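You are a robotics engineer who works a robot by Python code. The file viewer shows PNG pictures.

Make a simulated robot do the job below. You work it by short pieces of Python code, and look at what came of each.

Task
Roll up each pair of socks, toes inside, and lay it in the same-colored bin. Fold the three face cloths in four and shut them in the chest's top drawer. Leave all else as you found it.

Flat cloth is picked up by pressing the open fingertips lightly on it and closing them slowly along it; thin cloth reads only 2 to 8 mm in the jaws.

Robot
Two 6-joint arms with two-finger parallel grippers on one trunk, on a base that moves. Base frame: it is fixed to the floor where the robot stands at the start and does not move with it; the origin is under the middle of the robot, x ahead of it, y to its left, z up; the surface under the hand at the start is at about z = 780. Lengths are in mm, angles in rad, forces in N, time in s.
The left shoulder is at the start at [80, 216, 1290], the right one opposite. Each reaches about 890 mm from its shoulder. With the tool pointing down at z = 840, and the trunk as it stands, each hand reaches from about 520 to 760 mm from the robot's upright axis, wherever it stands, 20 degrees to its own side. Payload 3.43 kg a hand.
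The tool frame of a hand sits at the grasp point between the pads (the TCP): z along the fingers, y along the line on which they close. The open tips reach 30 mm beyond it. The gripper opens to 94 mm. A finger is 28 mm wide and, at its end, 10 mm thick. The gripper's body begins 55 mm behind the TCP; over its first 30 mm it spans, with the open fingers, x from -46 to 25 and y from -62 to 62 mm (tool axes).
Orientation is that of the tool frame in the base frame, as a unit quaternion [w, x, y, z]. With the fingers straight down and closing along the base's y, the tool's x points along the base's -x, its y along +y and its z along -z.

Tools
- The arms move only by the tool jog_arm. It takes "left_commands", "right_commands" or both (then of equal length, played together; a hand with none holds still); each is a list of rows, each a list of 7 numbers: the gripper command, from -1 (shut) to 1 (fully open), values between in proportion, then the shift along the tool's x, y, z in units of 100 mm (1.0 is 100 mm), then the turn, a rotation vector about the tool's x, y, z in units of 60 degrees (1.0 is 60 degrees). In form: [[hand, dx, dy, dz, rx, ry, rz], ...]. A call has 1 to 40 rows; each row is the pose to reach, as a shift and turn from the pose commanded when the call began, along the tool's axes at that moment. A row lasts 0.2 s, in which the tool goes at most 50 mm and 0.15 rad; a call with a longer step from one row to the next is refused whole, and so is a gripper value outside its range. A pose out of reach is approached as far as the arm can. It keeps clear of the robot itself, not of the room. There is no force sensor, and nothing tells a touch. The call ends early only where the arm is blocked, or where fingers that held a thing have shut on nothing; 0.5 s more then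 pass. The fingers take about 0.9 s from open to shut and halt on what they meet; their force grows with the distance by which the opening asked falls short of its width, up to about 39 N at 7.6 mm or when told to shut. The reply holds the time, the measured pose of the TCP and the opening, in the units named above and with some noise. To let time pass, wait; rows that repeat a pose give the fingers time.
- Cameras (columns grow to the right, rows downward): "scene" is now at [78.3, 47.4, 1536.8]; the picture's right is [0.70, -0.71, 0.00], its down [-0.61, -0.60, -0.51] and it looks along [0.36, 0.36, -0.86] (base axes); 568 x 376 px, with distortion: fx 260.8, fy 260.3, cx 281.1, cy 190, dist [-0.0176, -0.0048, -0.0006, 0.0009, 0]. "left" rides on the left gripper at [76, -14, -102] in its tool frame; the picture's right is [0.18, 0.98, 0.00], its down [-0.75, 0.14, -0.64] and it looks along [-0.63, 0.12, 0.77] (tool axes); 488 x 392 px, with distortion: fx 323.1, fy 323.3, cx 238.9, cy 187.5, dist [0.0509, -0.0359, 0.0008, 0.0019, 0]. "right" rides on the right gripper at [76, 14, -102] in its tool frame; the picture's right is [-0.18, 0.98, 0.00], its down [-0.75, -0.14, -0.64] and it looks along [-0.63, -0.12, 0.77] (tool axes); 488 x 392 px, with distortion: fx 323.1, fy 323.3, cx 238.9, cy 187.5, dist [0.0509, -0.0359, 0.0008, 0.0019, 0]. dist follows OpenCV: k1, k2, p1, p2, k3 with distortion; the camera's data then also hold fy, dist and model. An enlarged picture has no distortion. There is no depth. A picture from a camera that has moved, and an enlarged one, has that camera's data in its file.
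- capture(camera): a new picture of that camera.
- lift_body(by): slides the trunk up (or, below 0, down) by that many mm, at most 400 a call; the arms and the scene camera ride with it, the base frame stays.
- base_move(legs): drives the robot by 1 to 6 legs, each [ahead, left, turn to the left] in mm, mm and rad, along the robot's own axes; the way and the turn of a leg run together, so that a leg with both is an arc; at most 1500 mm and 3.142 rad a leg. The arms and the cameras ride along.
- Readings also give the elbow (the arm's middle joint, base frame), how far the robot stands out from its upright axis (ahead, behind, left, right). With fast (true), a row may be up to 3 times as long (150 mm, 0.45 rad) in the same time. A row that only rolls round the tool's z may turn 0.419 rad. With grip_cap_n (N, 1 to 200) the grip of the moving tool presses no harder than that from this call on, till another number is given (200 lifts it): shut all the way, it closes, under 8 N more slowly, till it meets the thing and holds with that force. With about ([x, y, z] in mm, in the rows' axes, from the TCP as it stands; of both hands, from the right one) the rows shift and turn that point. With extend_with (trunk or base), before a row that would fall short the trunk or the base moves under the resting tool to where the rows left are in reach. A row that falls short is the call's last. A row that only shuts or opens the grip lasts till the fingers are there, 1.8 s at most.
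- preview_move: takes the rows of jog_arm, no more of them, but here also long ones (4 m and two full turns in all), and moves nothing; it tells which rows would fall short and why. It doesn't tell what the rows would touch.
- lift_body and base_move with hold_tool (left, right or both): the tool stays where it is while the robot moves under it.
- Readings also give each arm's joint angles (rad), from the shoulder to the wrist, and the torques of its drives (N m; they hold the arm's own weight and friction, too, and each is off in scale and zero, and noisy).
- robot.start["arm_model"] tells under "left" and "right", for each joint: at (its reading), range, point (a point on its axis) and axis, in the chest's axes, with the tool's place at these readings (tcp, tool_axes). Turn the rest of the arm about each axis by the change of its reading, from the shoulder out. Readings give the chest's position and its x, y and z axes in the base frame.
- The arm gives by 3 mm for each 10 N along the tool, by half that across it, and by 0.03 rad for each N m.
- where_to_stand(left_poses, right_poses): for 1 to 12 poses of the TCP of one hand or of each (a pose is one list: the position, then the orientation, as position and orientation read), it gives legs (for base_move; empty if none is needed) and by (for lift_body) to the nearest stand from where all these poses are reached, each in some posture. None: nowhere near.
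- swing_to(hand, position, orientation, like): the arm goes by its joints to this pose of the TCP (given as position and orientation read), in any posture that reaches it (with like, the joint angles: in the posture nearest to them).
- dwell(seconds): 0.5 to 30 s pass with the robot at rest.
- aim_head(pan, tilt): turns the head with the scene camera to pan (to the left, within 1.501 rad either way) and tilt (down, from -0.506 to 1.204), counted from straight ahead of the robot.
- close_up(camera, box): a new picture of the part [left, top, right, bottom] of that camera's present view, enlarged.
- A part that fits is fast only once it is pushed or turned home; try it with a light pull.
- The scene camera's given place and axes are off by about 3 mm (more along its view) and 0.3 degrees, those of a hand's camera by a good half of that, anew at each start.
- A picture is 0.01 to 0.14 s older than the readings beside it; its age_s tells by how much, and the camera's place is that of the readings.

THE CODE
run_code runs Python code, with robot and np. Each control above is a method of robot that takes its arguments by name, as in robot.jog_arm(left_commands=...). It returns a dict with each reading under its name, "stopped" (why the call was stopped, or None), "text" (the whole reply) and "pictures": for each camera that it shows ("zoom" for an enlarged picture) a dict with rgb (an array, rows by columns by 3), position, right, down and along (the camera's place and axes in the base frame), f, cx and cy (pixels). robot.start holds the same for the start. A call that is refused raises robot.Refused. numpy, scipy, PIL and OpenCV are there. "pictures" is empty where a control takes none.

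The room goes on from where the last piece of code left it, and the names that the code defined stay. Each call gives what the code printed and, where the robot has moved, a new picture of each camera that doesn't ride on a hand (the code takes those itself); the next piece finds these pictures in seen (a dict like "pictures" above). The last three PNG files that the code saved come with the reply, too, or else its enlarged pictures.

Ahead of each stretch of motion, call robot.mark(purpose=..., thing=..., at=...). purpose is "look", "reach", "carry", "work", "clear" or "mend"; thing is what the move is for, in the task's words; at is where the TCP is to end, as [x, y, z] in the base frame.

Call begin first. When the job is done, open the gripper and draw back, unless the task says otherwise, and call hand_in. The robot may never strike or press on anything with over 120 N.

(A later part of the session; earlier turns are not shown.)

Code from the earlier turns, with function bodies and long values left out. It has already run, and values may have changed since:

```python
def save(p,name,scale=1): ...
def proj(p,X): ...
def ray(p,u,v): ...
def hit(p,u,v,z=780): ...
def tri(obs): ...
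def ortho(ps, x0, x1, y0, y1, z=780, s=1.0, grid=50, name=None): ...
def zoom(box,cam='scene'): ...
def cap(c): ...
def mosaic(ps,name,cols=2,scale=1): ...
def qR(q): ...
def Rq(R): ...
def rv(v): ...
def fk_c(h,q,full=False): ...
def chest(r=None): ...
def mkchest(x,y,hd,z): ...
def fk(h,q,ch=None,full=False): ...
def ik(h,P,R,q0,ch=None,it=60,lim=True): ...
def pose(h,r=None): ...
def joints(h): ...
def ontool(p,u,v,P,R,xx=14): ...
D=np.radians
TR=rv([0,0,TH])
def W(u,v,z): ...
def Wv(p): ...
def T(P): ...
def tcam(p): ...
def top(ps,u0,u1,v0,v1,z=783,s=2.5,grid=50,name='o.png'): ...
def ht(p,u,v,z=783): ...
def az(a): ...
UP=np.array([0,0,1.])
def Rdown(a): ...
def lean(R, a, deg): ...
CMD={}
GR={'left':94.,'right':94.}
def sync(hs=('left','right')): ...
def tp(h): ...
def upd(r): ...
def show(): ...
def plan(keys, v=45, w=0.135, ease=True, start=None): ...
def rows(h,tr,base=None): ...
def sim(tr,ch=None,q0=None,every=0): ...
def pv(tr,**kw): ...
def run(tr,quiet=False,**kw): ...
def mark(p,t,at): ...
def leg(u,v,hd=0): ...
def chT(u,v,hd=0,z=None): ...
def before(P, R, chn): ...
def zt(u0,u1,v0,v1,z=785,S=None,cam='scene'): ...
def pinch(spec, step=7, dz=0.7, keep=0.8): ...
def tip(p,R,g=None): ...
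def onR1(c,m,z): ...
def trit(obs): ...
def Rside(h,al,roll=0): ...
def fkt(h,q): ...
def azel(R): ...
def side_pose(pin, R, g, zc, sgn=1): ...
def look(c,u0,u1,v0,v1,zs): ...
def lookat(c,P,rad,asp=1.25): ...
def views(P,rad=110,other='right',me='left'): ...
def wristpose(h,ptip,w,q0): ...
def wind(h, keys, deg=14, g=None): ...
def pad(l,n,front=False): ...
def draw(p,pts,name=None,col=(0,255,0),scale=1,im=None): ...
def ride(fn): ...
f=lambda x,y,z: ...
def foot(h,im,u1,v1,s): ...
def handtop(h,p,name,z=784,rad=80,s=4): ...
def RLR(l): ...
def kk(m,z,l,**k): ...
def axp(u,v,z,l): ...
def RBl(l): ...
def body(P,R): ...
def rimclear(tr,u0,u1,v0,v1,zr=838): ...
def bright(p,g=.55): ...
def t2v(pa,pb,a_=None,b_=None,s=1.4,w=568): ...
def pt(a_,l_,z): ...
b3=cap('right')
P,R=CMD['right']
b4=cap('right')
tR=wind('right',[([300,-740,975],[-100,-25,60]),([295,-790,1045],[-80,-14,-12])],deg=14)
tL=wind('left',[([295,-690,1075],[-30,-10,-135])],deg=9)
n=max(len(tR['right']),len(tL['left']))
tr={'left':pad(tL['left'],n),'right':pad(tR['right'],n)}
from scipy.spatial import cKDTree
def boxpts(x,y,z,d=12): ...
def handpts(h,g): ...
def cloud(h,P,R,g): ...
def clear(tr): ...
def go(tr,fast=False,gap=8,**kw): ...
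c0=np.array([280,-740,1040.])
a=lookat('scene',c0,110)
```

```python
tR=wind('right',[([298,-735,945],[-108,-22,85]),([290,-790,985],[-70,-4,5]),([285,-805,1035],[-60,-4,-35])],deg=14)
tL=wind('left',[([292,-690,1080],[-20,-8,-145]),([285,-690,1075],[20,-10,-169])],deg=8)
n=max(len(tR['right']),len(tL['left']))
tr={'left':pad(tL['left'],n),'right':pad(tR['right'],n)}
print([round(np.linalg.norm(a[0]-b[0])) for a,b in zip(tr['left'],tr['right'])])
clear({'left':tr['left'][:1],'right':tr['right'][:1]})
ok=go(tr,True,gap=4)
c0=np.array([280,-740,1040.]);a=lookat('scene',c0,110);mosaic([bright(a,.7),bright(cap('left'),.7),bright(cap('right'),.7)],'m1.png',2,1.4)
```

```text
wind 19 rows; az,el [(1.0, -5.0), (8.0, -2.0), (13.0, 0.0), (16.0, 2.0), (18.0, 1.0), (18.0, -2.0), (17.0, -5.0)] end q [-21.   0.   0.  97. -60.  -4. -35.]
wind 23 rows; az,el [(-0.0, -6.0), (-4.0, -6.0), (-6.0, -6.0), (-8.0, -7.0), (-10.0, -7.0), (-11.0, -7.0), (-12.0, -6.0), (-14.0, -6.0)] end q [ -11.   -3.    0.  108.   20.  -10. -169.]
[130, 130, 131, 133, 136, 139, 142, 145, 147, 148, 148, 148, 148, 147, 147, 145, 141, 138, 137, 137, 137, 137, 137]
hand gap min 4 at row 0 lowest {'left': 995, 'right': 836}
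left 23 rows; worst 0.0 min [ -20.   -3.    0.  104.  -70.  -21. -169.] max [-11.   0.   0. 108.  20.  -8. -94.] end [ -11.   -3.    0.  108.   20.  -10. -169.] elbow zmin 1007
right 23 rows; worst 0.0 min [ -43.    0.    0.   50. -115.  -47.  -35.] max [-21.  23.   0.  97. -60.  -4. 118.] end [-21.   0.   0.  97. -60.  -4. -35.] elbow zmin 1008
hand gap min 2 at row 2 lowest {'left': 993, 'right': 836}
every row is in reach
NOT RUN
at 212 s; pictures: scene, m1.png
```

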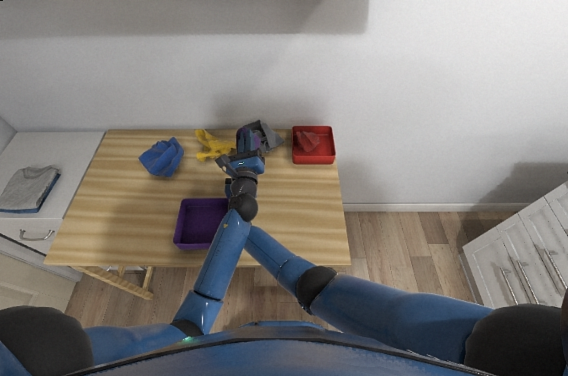

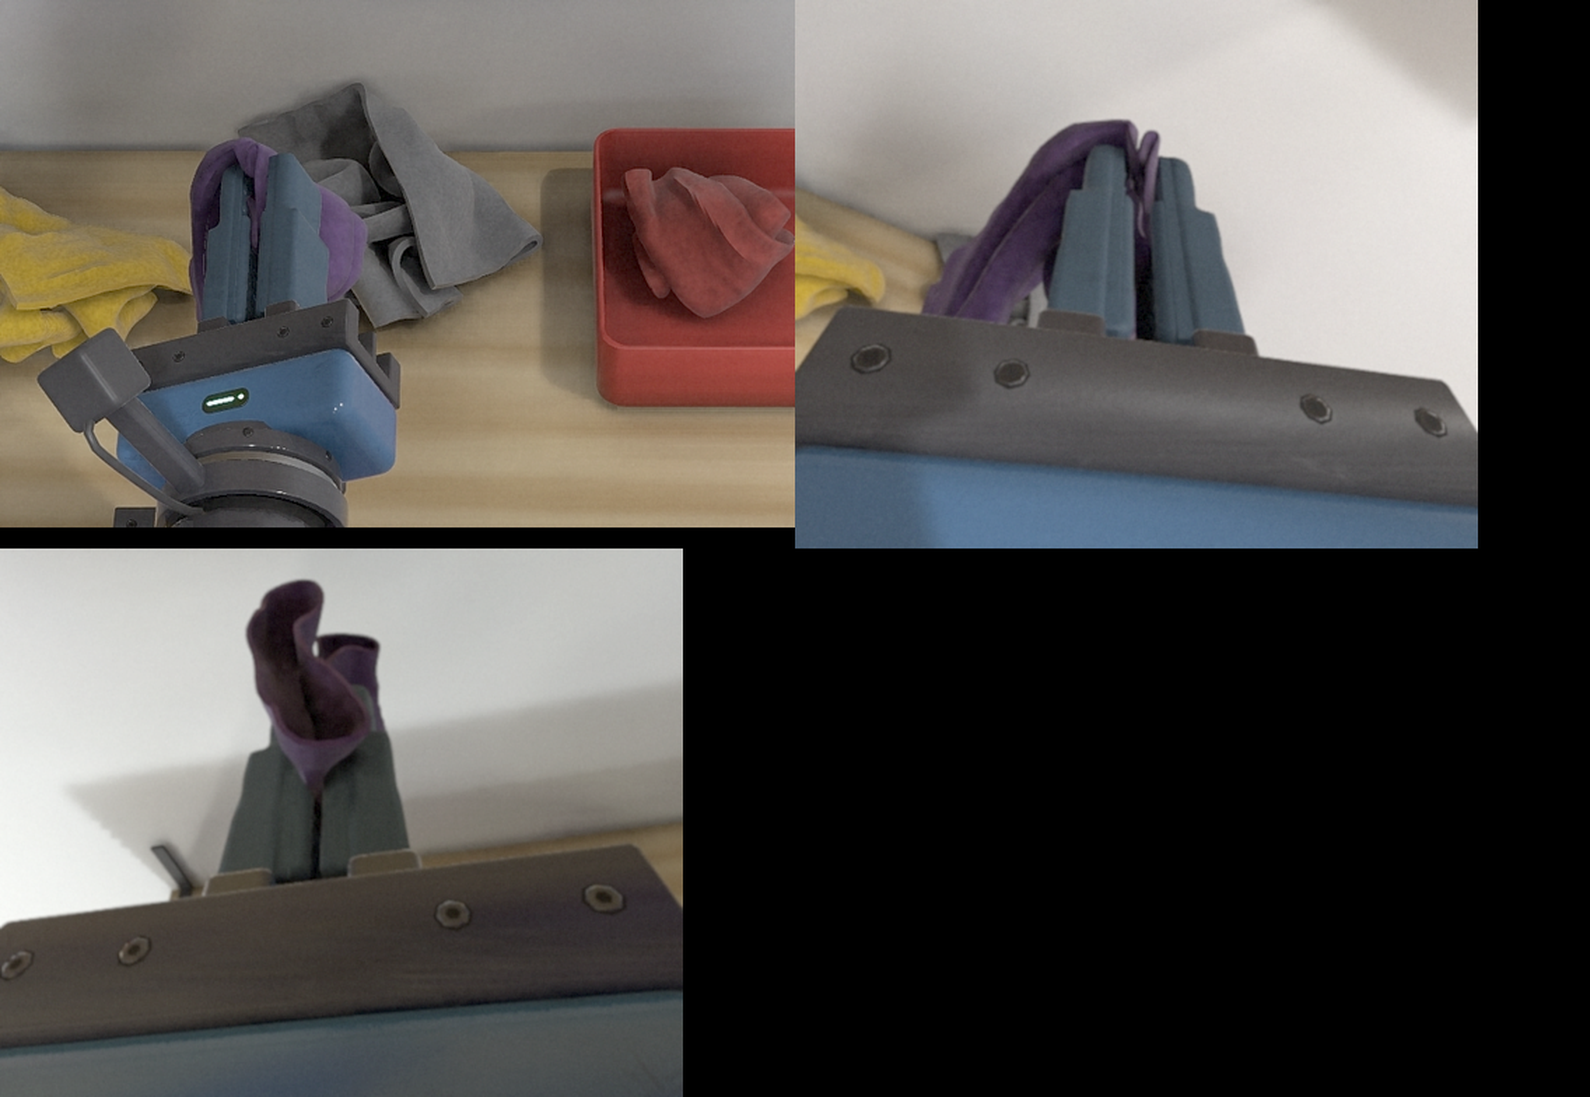

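```python
import inspect
show()
```

```text
t 211.6 stopped None chest [-352.  -787.6 1370.5] hd 0.2
  left [ 267.4 -695.3 1071.9] err [0. 0. 0.] [0. 0. 0.] open 9.4 q [-20.   1.   0. 103. -71. -22. -92.] tau [-0.12, 9.73, 0.02, 8.53, -0.57, 0.51, 0.0]
  right [ 274.  -667.7  944.3] err [0. 0. 0.] [0. 0. 0.] open 7.0 q [ -44.   25.    0.   46. -115.  -50.  120.] tau [-0.16, 13.07, -0.24, 9.61, -1.06, -0.55, 0.05]
at 212 s; pictures: none, as the robot has not moved
```

```python
S=cap('scene');save(S['rgb'],'s.png')
a,b,c=views((270,-685,1010),150,'right','left')
print(CMD)
```

```text
{'left': (array([ 267.4, -695.3, 1071.9]), array([[-0.1, -0. ,  1. ],
       [ 0.4, -0.9,  0. ],
       [ 0.9,  0.4,  0.1]])), 'right': (array([ 274. , -667.7,  944.3]), array([[ 0.1, -0. ,  1. ],
       [ 0. ,  1. ,  0. ],
       [-1. ,  0. ,  0.1]]))}
at 212 s; pictures: s.png, m1.png
```

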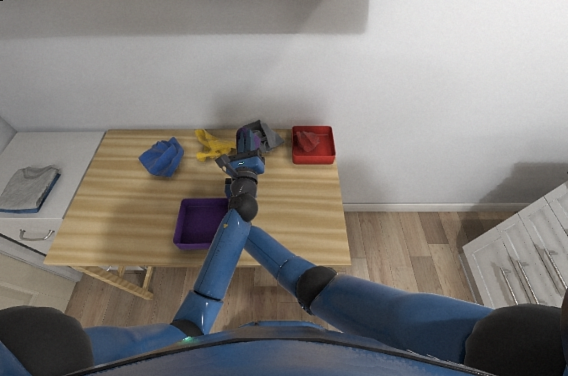

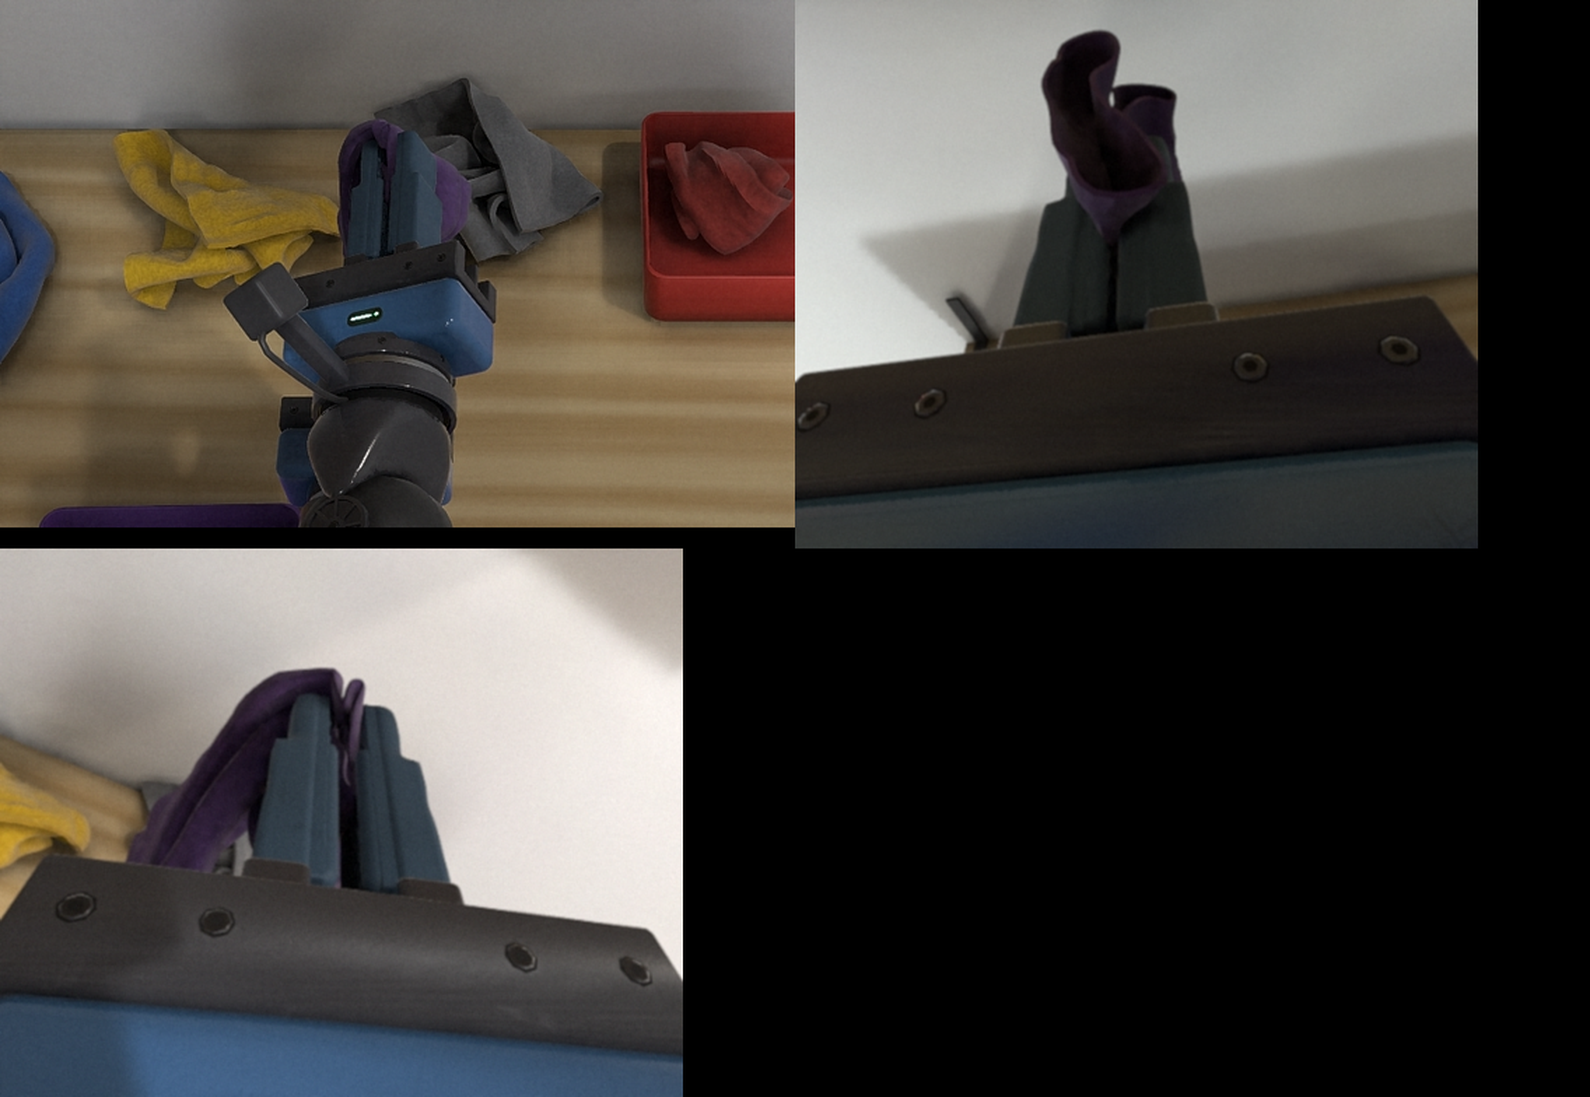

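```python
PL,RL=CMD['left'];PR,RR=CMD['right']
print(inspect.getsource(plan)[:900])
ax=np.array([1.,0,0])
def wheel(angs,seps,rise,lrot=1.0):
    keys=[]
    c=(PL+PR)/2;d=(PR-PL);L=np.linalg.norm(d)
    for a,s,r in zip(angs,seps,rise):
        M=rv(ax*D(a));dd=M@d/L*s
        keys.append({'left':(c-dd/2+UP*r,rv(ax*D(a*lrot))@RL,None),'right':(c+dd/2+UP*r,M@RR,None)})
    return keys
for sg in (1,-1):
    k=wheel([sg*30],[150],[0]);print(sg,k[0]['right'][0],k[0]['right'][1][:,0])
for lr in (1,.6,.3):
    tr=plan(wheel([-6,-35,-75],[143,152,156],[3,25,70],lr));sim(tr);clear(tr)
    print([round(clear({h:[tr[h][i]] for h in tr})) for i in range(0,len(tr['left']),3)])
```

```text
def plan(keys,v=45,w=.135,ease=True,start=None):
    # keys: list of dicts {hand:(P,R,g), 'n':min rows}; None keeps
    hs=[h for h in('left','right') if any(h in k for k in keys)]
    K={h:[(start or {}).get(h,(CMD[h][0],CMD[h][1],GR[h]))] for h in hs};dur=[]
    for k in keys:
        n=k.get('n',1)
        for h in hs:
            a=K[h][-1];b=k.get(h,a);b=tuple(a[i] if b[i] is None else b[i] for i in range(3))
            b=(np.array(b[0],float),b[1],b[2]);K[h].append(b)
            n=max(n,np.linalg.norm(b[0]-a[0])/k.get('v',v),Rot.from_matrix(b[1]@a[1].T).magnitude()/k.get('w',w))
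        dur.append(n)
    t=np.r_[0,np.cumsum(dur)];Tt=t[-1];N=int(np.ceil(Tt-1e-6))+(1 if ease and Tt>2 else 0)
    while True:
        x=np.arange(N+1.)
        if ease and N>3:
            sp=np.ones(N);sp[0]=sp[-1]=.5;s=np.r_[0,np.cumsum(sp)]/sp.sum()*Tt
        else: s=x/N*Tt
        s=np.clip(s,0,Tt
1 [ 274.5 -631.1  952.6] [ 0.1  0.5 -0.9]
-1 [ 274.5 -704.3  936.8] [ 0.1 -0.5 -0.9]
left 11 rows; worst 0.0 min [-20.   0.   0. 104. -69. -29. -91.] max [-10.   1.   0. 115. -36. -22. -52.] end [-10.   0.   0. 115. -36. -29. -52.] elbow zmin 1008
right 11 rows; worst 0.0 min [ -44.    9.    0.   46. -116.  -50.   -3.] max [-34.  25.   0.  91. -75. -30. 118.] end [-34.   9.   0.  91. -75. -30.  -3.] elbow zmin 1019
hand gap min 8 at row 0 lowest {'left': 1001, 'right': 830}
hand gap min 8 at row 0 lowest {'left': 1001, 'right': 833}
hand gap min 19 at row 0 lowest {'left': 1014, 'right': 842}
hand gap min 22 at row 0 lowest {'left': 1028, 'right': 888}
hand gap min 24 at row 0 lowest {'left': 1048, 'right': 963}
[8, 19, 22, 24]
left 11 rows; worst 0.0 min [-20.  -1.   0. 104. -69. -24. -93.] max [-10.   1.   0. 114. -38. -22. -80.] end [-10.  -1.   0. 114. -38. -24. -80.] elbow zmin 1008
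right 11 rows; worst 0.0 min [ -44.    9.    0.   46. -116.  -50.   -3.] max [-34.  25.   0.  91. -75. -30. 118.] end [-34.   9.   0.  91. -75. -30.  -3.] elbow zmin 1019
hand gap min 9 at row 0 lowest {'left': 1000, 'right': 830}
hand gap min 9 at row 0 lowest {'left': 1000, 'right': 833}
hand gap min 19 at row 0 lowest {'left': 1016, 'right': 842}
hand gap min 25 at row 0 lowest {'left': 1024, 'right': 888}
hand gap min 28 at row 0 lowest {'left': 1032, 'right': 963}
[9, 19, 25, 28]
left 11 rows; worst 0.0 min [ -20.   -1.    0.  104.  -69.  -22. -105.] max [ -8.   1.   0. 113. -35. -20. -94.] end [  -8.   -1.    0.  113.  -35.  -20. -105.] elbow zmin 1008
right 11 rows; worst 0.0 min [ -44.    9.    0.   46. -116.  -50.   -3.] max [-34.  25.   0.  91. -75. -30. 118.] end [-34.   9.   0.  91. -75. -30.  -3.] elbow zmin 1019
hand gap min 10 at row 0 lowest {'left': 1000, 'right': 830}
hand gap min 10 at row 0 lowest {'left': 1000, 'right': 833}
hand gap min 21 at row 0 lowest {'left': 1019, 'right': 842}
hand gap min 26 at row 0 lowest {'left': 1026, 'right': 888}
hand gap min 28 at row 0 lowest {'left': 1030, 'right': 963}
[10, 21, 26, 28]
at 212 s; pictures: none, as the robot has not moved
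```

```python
k=wheel([-6,-35,-70],[143,152,155],[3,25,70],1.0)
P1,R1,_=k[-1]['left'];P2,R2,_=k[-1]['right'];print(P1,P2)
Rh=Rside(3,22,0);Ph=np.array([270,-775,1245.])
k2=k+[{'left':(P1,R1,42),'right':(P2,R2,None),'n':3},
      {'left':(P1-70*R1[:,2]+np.array([0,15,-5]),Rside(0,-5,-75),46),'right':(P2+np.array([0,-20,40]),Rside(0,0,90),None)},
      {'left':(np.array([185,-650,1020.]),Rside(-8,-8,-30),50),'right':(np.array([272,-785,1190.]),Rside(2,14,40),None)},
      {'left':(np.array([175,-690,960.]),Rside(-10,-10,0),50),'right':(Ph,Rh,None)}]
tr=plan(k2);sim(tr,every=4);clear(tr);pv(tr)
print(rimclear(tr['left'],52,220,-609,-441))
```

```text
[ 266.8 -616.  1119.4] [ 274.7 -747.  1036.8]
left 0 [ 267.3 -692.6 1077.2] [-20.   1.   0. 104. -69. -22. -91.] 0.0 elbow [-233.4 -586.4 1008.7]
left 4 [ 266.9 -655.9 1101.3] [-16.   0.   0. 110. -54. -24. -77.] 0.0 elbow [-235.4 -582.8 1008.4]
left 8 [ 266.8 -619.4 1117.9] [-11.   0.   0. 115. -39. -28. -63.] 0.0 elbow [-234.5 -579.7 1008.4]
left 12 [ 266.8 -616.  1119.4] [-11.   0.   0. 115. -37. -29. -57.] 0.0 elbow [-233.4 -579.7 1008.5]
left 16 [ 194.1 -609.7 1105.9] [ -7. -13.   0. 123. -24. -16. -89.] 0.0 elbow [-317.7 -566.2 1009.3]
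left 20 [ 187.7 -635.  1048.9] [-10. -15.   0. 113. -81.  -4. -56.] 0.0 elbow [-329.5 -562.5 1011.1]
left 24 [ 181.4 -663.8  996.9] [ -14.  -15.    0.  103. -154.  -11.   -7.] 0.0 elbow [-326.4 -559.  1010.7]
left 28 [ 175. -690.  960.] [ -18.  -13.    0.   94. -156.  -21.  -24.] 0.0 elbow [-316.2 -557.5 1009.3]
left 29 rows; worst 0.0 min [ -20.  -15.    0.   94. -156.  -29.  -93.] max [ -7.   1.   0. 124. -24.  -4.  -1.] end [ -18.  -13.    0.   94. -156.  -21.  -24.] elbow zmin 1007
right 0 [ 274.2 -670.3  941.5] [ -44.   25.    0.   46. -116.  -50.  118.] 0.0 elbow [-136.9 -872.5 1058.7]
right 4 [ 274.6 -707.   959.5] [ -40.   17.    0.   63. -111.  -39.   80.] 0.0 elbow [-164.8 -914.1 1034.2]
right 8 [ 274.6 -743.5 1028. ] [-35.  10.   0.  86. -84. -30.  20.] 0.0 elbow [-190.7 -946.  1020.3]
right 12 [ 274.7 -747.  1036.8] [-35.  10.   0.  89. -79. -30.   6.] 0.0 elbow [-192.2 -948.1 1019.6]
right 16 [ 274.6 -770.9 1092.4] [-34.  10.   0. 100. -59. -39. -44.] 0.0 elbow [-188.  -947.  1020.7]
right 20 [ 272.9 -783.1 1161.2] [-32.  15.   0. 113. -35. -55. -98.] 0.0 elbow [-161.6 -935.5 1030.3]
right 24 [ 271.3 -783.7 1213.1] [ -31.   23.    0.  118.  -28.  -72. -136.] 0.0 elbow [-122.3 -913.1 1051.1]
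right 28 [ 270. -775. 1245.] [ -32.   30.    0.  118.  -27.  -83. -165.] 0.0 elbow [ -91.9 -891.6 1074.5]
right 29 rows; worst 0.0 min [ -44.   10.    0.   46. -116.  -83. -165.] max [-31.  30.   0. 118. -27. -30. 118.] end [ -32.   30.    0.  118.  -27.  -83. -165.] elbow zmin 1020
hand gap min 8 at row 0 lowest {'left': 877, 'right': 830}
every row is in reach
55.86106204140674
at 212 s; pictures: scene
```

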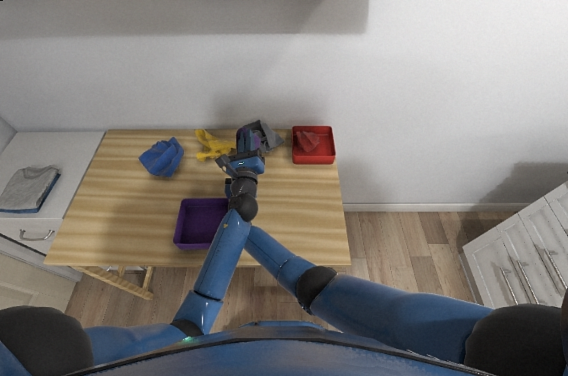

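```python
mark('mend','purple socks',Ph)
run(tr);sync()
a,b,c=views((285,-775,1080),220,'right','left')
```

```text
t 218.6 stopped None chest [-352.1 -787.8 1370.4] hd 0.2
  left [ 175.4 -690.7  960. ] err [ 0.4 -0.7  0. ] [-0.   0.   0.2] open 50.3 q [ -19.  -13.    0.   94. -154.  -21.  -26.] tau [0.36, 5.54, 0.07, 8.04, -0.31, -0.93, 0.09]
  right [ 268.8 -775.6 1244.7] err [-1.2 -0.6 -0.3] [-0.1  0.  -0.1] open 6.6 q [ -32.   30.    0.  118.  -27.  -83. -165.] tau [-0.28, 13.05, -0.33, 7.61, -0.37, 0.93, 0.01]
at 219 s; pictures: scene, m1.png
```

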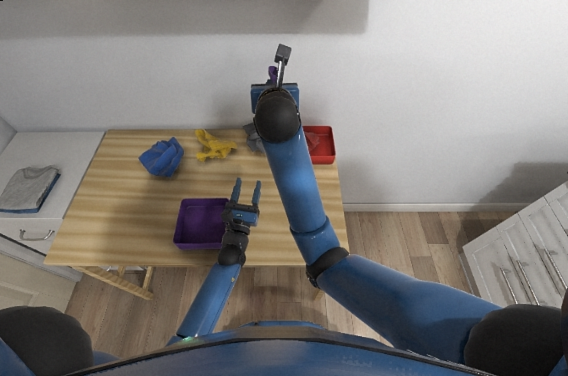

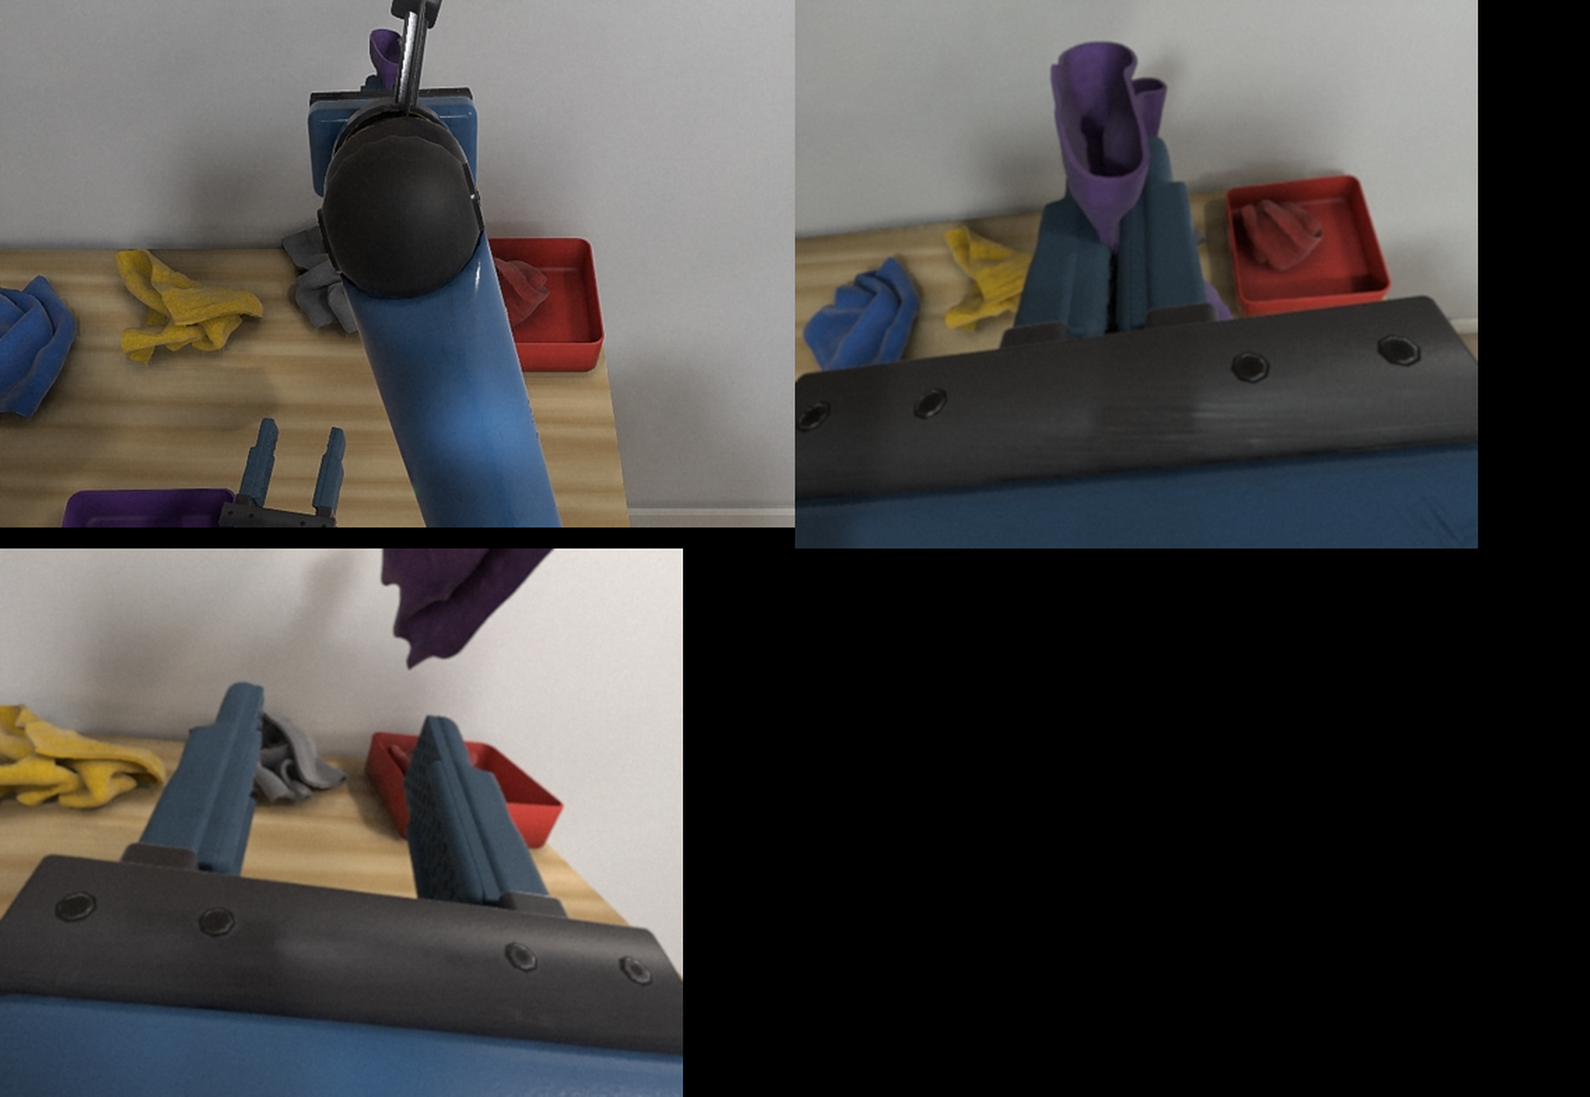

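```python
c=cap('left');z1=zoom([230,0,430,160],'left');z2=zoom([280,160,360,240],'right')
def rayT(p,x,y):
    a=ht(p,x,y,p['position'][2]-1) if False else None
    o=T(p['position'])
    import numpy as np
    d=ray(p,x,y) if 'ray' in globals() else None
    return o,d
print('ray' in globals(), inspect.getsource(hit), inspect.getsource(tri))
mosaic([bright(z1,2.0),bright(z2,1.5)],'m1.png',2,1.5)
```

```text
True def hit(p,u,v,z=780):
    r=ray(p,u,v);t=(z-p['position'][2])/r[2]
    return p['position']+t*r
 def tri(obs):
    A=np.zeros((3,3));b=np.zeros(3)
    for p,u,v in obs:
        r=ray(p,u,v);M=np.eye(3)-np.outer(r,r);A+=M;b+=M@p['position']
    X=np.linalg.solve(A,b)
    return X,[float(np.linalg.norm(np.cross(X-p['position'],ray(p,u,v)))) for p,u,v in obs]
at 221 s; pictures: m1.png
```

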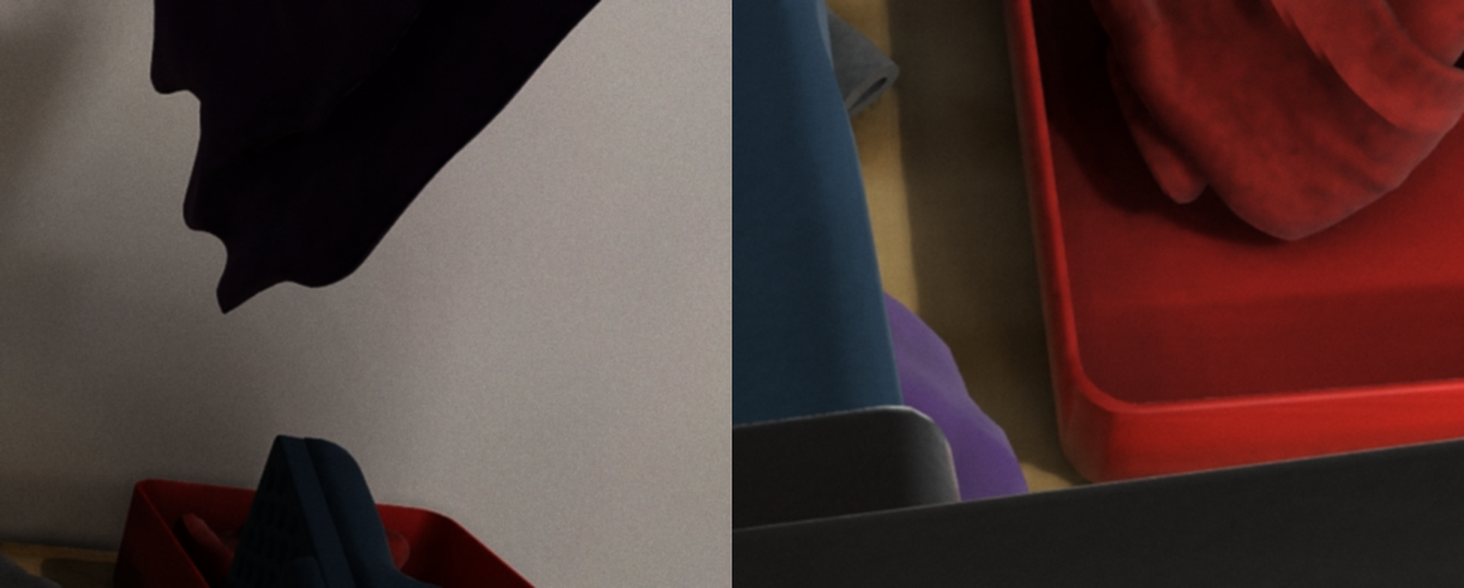

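```python
def rayT(p,x,y): return T(p['position']),TR.T@ray(p,x,y)
def atv(p,x,y,v): o,d=rayT(p,x,y);return o+d*(v-o[1])/d[1]
def atu(p,x,y,u): o,d=rayT(p,x,y);return o+d*(u-o[0])/d[0]
for nm,(x,y) in dict(tip=(224,312),b=(188,225),c=(155,90),d=(345,280),e=(598,0)).items():
    print(nm,[atu(z1,x/1.5,y/1.5,u).round() for u in (260,300,340,380)])
for (x,y) in [(886,294),(945,342),(1002,430),(1026,492)]:
    print([ht(z2,(x-732)/1.5,y/1.5,z).round() for z in (1120,1080,1040,1000)])
```

```text
tip [array([ 260., -738.,  978.]), array([ 300., -755.,  970.]), array([ 340., -771.,  962.]), array([ 380., -788.,  954.])]
b [array([ 260., -728.,  991.]), array([ 300., -743.,  985.]), array([ 340., -758.,  980.]), array([ 380., -772.,  975.])]
c [array([ 260., -718., 1009.]), array([ 300., -731., 1007.]), array([ 340., -743., 1005.]), array([ 380., -756., 1004.])]
d [array([ 260., -758.,  986.]), array([ 300., -779.,  980.]), array([ 340., -800.,  974.]), array([ 380., -820.,  967.])]
e [array([ 260., -786., 1033.]), array([ 300., -813., 1037.]), array([ 340., -839., 1040.]), array([ 380., -865., 1043.])]
[array([ 313., -796., 1120.]), array([ 332., -797., 1080.]), array([ 351., -797., 1040.]), array([ 370., -798., 1000.])]
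[array([ 307., -802., 1120.]), array([ 325., -804., 1080.]), array([ 343., -805., 1040.]), array([ 360., -806., 1000.])]
[array([ 296., -807., 1120.]), array([ 312., -809., 1080.]), array([ 328., -811., 1040.]), array([ 345., -814., 1000.])]
[array([ 289., -808., 1120.]), array([ 304., -811., 1080.]), array([ 319., -814., 1040.]), array([ 334., -816., 1000.])]
at 221 s; pictures: none, as the robot has not moved
```

```python
show()
c_old=c;z_old=z1
Pp=np.array([228,-760,975.]);Rp=Rside(-5,-15,0)
tr=plan([{'left':(Pp,Rp,56)}]);mark('mend','purple socks',Pp)
if go(tr): sync(['left'])
c=cap('left');z1=zoom([120,0,420,240],'left');s1=lookat('scene',(300,-775,1000),150)
mosaic([bright(c,1.8),bright(z1,2.2),s1],'m1.png',2,1.4)
```

```text
t 218.6 stopped None chest [-352.1 -787.8 1370.4] hd 0.2
  left [ 175.4 -690.7  960. ] err [0. 0. 0.] [0. 0. 0.] open 50.3 q [ -19.  -13.    0.   94. -154.  -21.  -26.] tau [0.36, 5.54, 0.07, 8.04, -0.31, -0.93, 0.09]
  right [ 268.8 -775.6 1244.7] err [0. 0. 0.] [0. 0. 0.] open 6.6 q [ -32.   30.    0.  118.  -27.  -83. -165.] tau [-0.28, 13.05, -0.33, 7.61, -0.37, 0.93, 0.01]
left 2 rows; worst 0.0 min [ -29.   -7.    0.   80. -140.  -34.  -47.] max [ -25.    0.    0.   88. -135.  -27.  -40.] end [ -29.    0.    0.   80. -135.  -34.  -47.] elbow zmin 1006
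hand gap min 183 at row 1 lowest {'left': 874}
every row is in reach
t 221.9 stopped None chest [-351.8 -787.8 1370.4] hd 0.2
  left [ 227.6 -760.1  974.3] err [-0.4 -0.1 -0.7] [ 0.1  0.  -0.3] open 56.6 q [ -29.    0.    0.   81. -135.  -34.  -46.] tau [0.13, 8.73, 0.01, 8.48, -0.63, -0.64, 0.11]
  right [ 269.1 -775.6 1244.8] err [0.2 0.1 0.1] [ 0.1 -0.2 -0. ] open 6.6 q [ -32.   30.    0.  118.  -27.  -83. -165.] tau [0.17, 12.75, -0.02, 7.75, -0.36, 0.9, -0.04]
at 222 s; pictures: scene, m1.png
```

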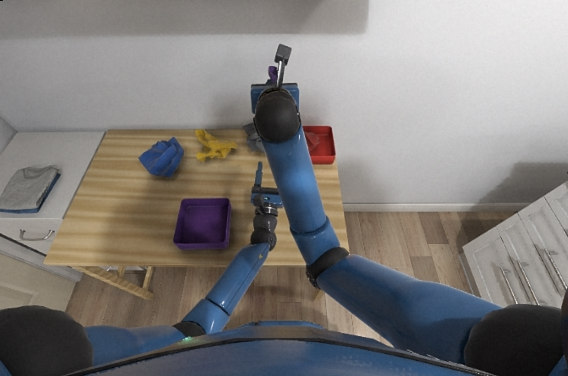

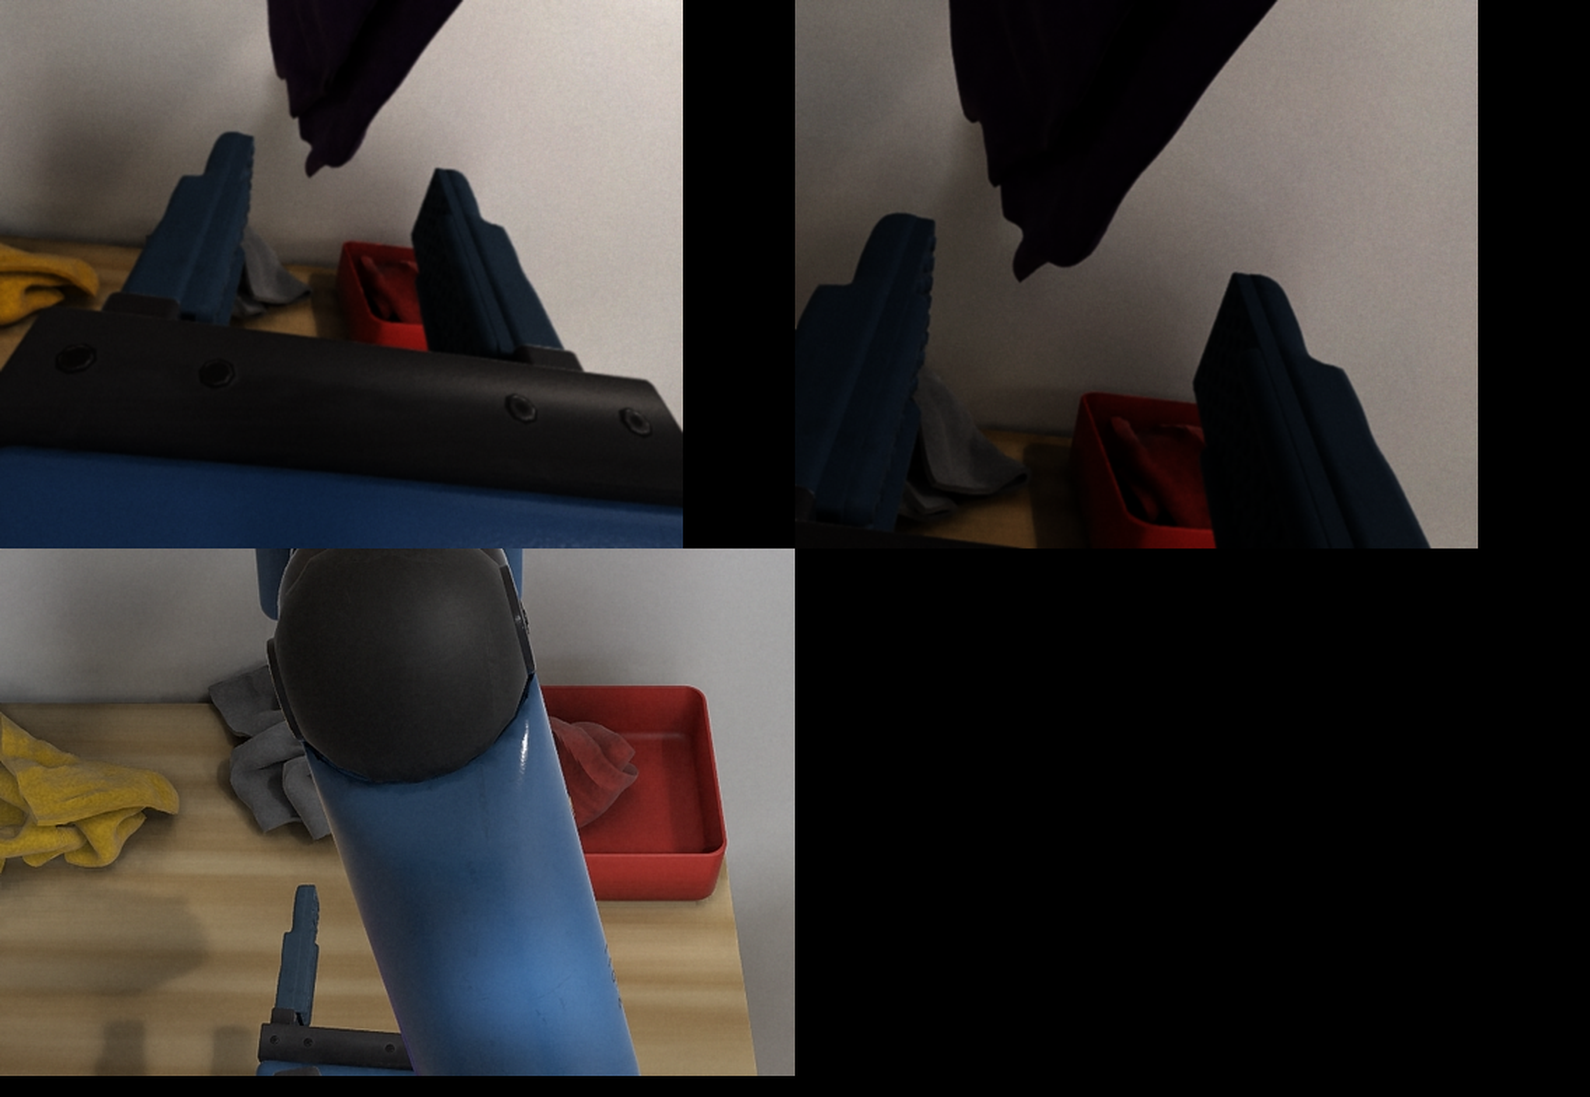

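```python
pairs={'tip':((224,312),(1019,281)),'b':((190,228),(996,186)),'c':((158,92),(972,122)),'d':((335,284),(1082,263))}
for nm,(a_,b_) in pairs.items():
    print(nm,trit([(z_old,a_[0]/1.5,a_[1]/1.5),(z1,(b_[0]-795)/1.4,b_[1]/1.4)]))
mosaic([bright(z_old,.45),bright(z1,.45)],'m1.png',2,1.6)
```

```text
tip (array([ 314.9, -760.6,  968.7]), array([1.5, 1.5]))
b (array([ 320.8, -751. ,  987.8]), array([5.7, 5.7]))
c (array([ 338.4, -743.3, 1006.3]), array([1., 1.]))
d (array([ 292. , -772.6,  981.4]), array([1.2, 1.2]))
at 222 s; pictures: m1.png
```

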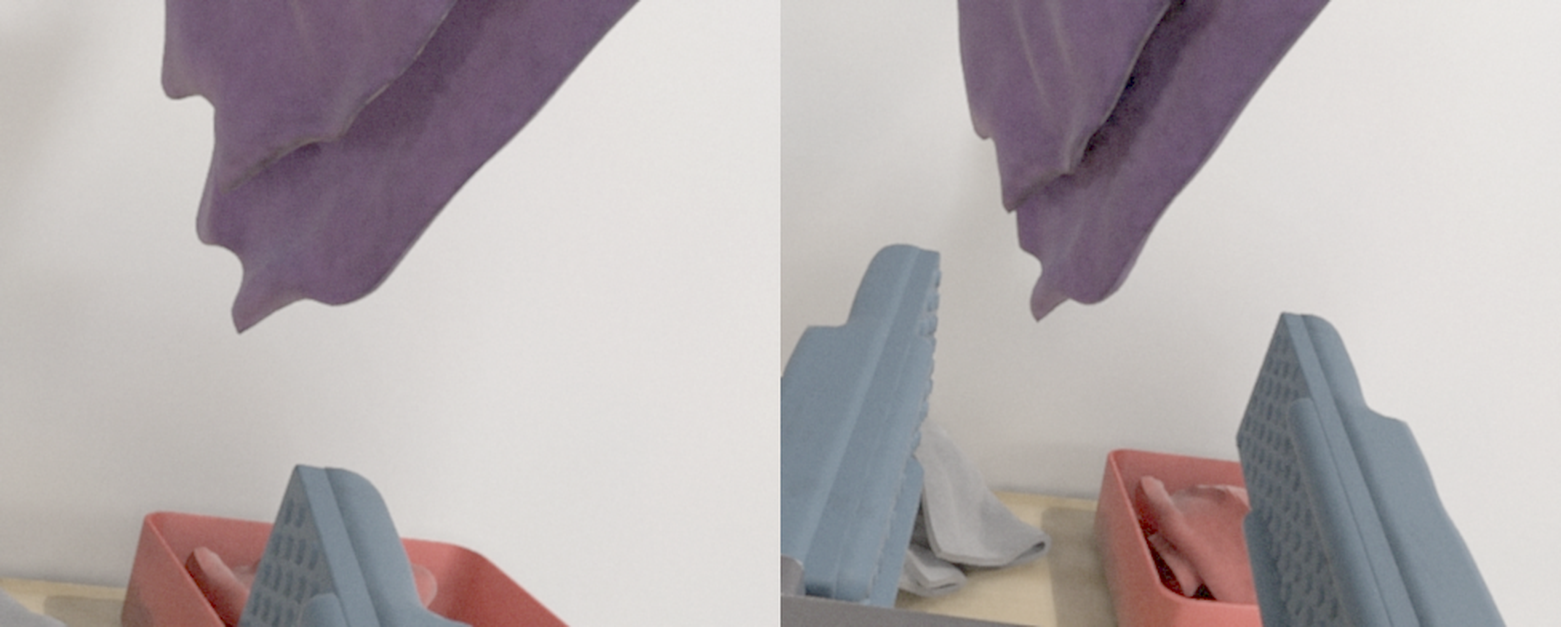

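```python
pairs={'A tip':((240,331),(1037,321)),'A far':((202,240),(1022,248)),'A near':((365,296),(1105,298)),
       'B tip':((222,193),(1008,211)),'B far':((168,95),(980,136)),'B near':((335,140),(1072,171))}
for nm,(a_,b_) in pairs.items():
    print(nm,trit([(z_old,a_[0]/1.6,a_[1]/1.6),(z1,(b_[0]-781)/1.6,b_[1]/1.6)]))
# sole edges: intersect epipolar planes
def edge(p1,l1,p2,l2):
    out=[]
    for q in l1:
        best=None
        for a_,b_ in zip(l2[:-1],l2[1:]):
            for f in np.linspace(0,1,25):
                w=np.array(a_)*(1-f)+np.array(b_)*f
                X,e=tri([(p1,*q),(p2,*w)])
                if best is None or e[0]<best[0]:best=(e[0],T(X))
        out.append((best[1].round(),round(best[0],1)))
    return out
f1=lambda l:[(x/1.6,y/1.6) for x,y in l];f2=lambda l:[((x-781)/1.6,y/1.6) for x,y in l]
print('A sole',edge(z_old,f1([(400,258),(470,175),(540,108),(600,42)]),z1,f2([(1105,298),(1150,235),(1205,160),(1262,85),(1330,0)])))
print('B sole',edge(z_old,f1([(360,108),(405,72),(440,20)]),z1,f2([(1072,171),(1085,145),(1115,105),(1135,55),(1170,0)])))
```

```text
A tip (array([ 314.2, -760.5,  969. ]), array([1.3, 1.3]))
A far (array([ 336.7, -756.4,  981.8]), array([1.4, 1.4]))
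A near (array([ 285.1, -770.3,  983.6]), array([0.9, 0.9]))
B tip (array([ 314.2, -750. ,  993.5]), array([1.2, 1.2]))
B far (array([ 336.1, -742.4, 1007. ]), array([1.1, 1.1]))
B near (array([ 292.9, -760.2, 1006.6]), array([0.6, 0.6]))
A sole [(array([ 278., -771.,  991.]), 0.1), (array([ 275., -777., 1006.]), 0.1), (array([ 267., -781., 1017.]), 0.0), (array([ 264., -785., 1027.]), 0.1)]
B sole [(array([ 288., -761., 1012.]), 0.0), (array([ 279., -763., 1018.]), 0.1), (array([ 278., -765., 1026.]), 0.0)]
at 222 s; pictures: none, as the robot has not moved
```

```python
Rg=Rside(6,-10,0);k=tip((317,-760,1015),Rg,54)
mid=(k[0]-28*Rg[:,2],Rg,56)
tr=plan([{'left':mid},{'left':k,'v':30}])
tr['left']+=[(k[0],Rg,0)]
mark('mend','purple socks',k[0])
go(tr,grip_cap_n=25)
c=cap('left');z1=zoom([120,0,420,240],'left');r1=cap('right')
mosaic([bright(c,.6),bright(z1,.5),r1],'m1.png',2,1.4)
```

```text
left 5 rows; worst 0.0 min [ -33.    2.    0.   78. -125.  -39.  -75.] max [ -31.   10.    0.   83. -108.  -35.  -56.] end [ -31.   10.    0.   78. -109.  -38.  -74.] elbow zmin 1009
hand gap min 124 at row 3 lowest {'left': 890}
every row is in reach
t 225.5 stopped None chest [-352.  -787.8 1370.4] hd 0.2
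  left [ 288.  -762.4 1010. ] err [0.4 0.7 0.2] [ 0.1 -0.1  0.2] open 6.6 q [ -30.   10.    0.   78. -109.  -39.  -74.] tau [0.19, 12.84, 0.06, 8.02, -0.85, -0.27, 0.09]
  right [ 268.9 -775.5 1244.9] err [0.  0.1 0.2] [ 0.1 -0.2 -0. ] open 6.6 q [ -32.   30.    0.  118.  -27.  -83. -165.] tau [0.04, 12.99, -0.27, 7.87, -0.44, 0.89, -0.09]
at 226 s; pictures: scene, m1.png
```

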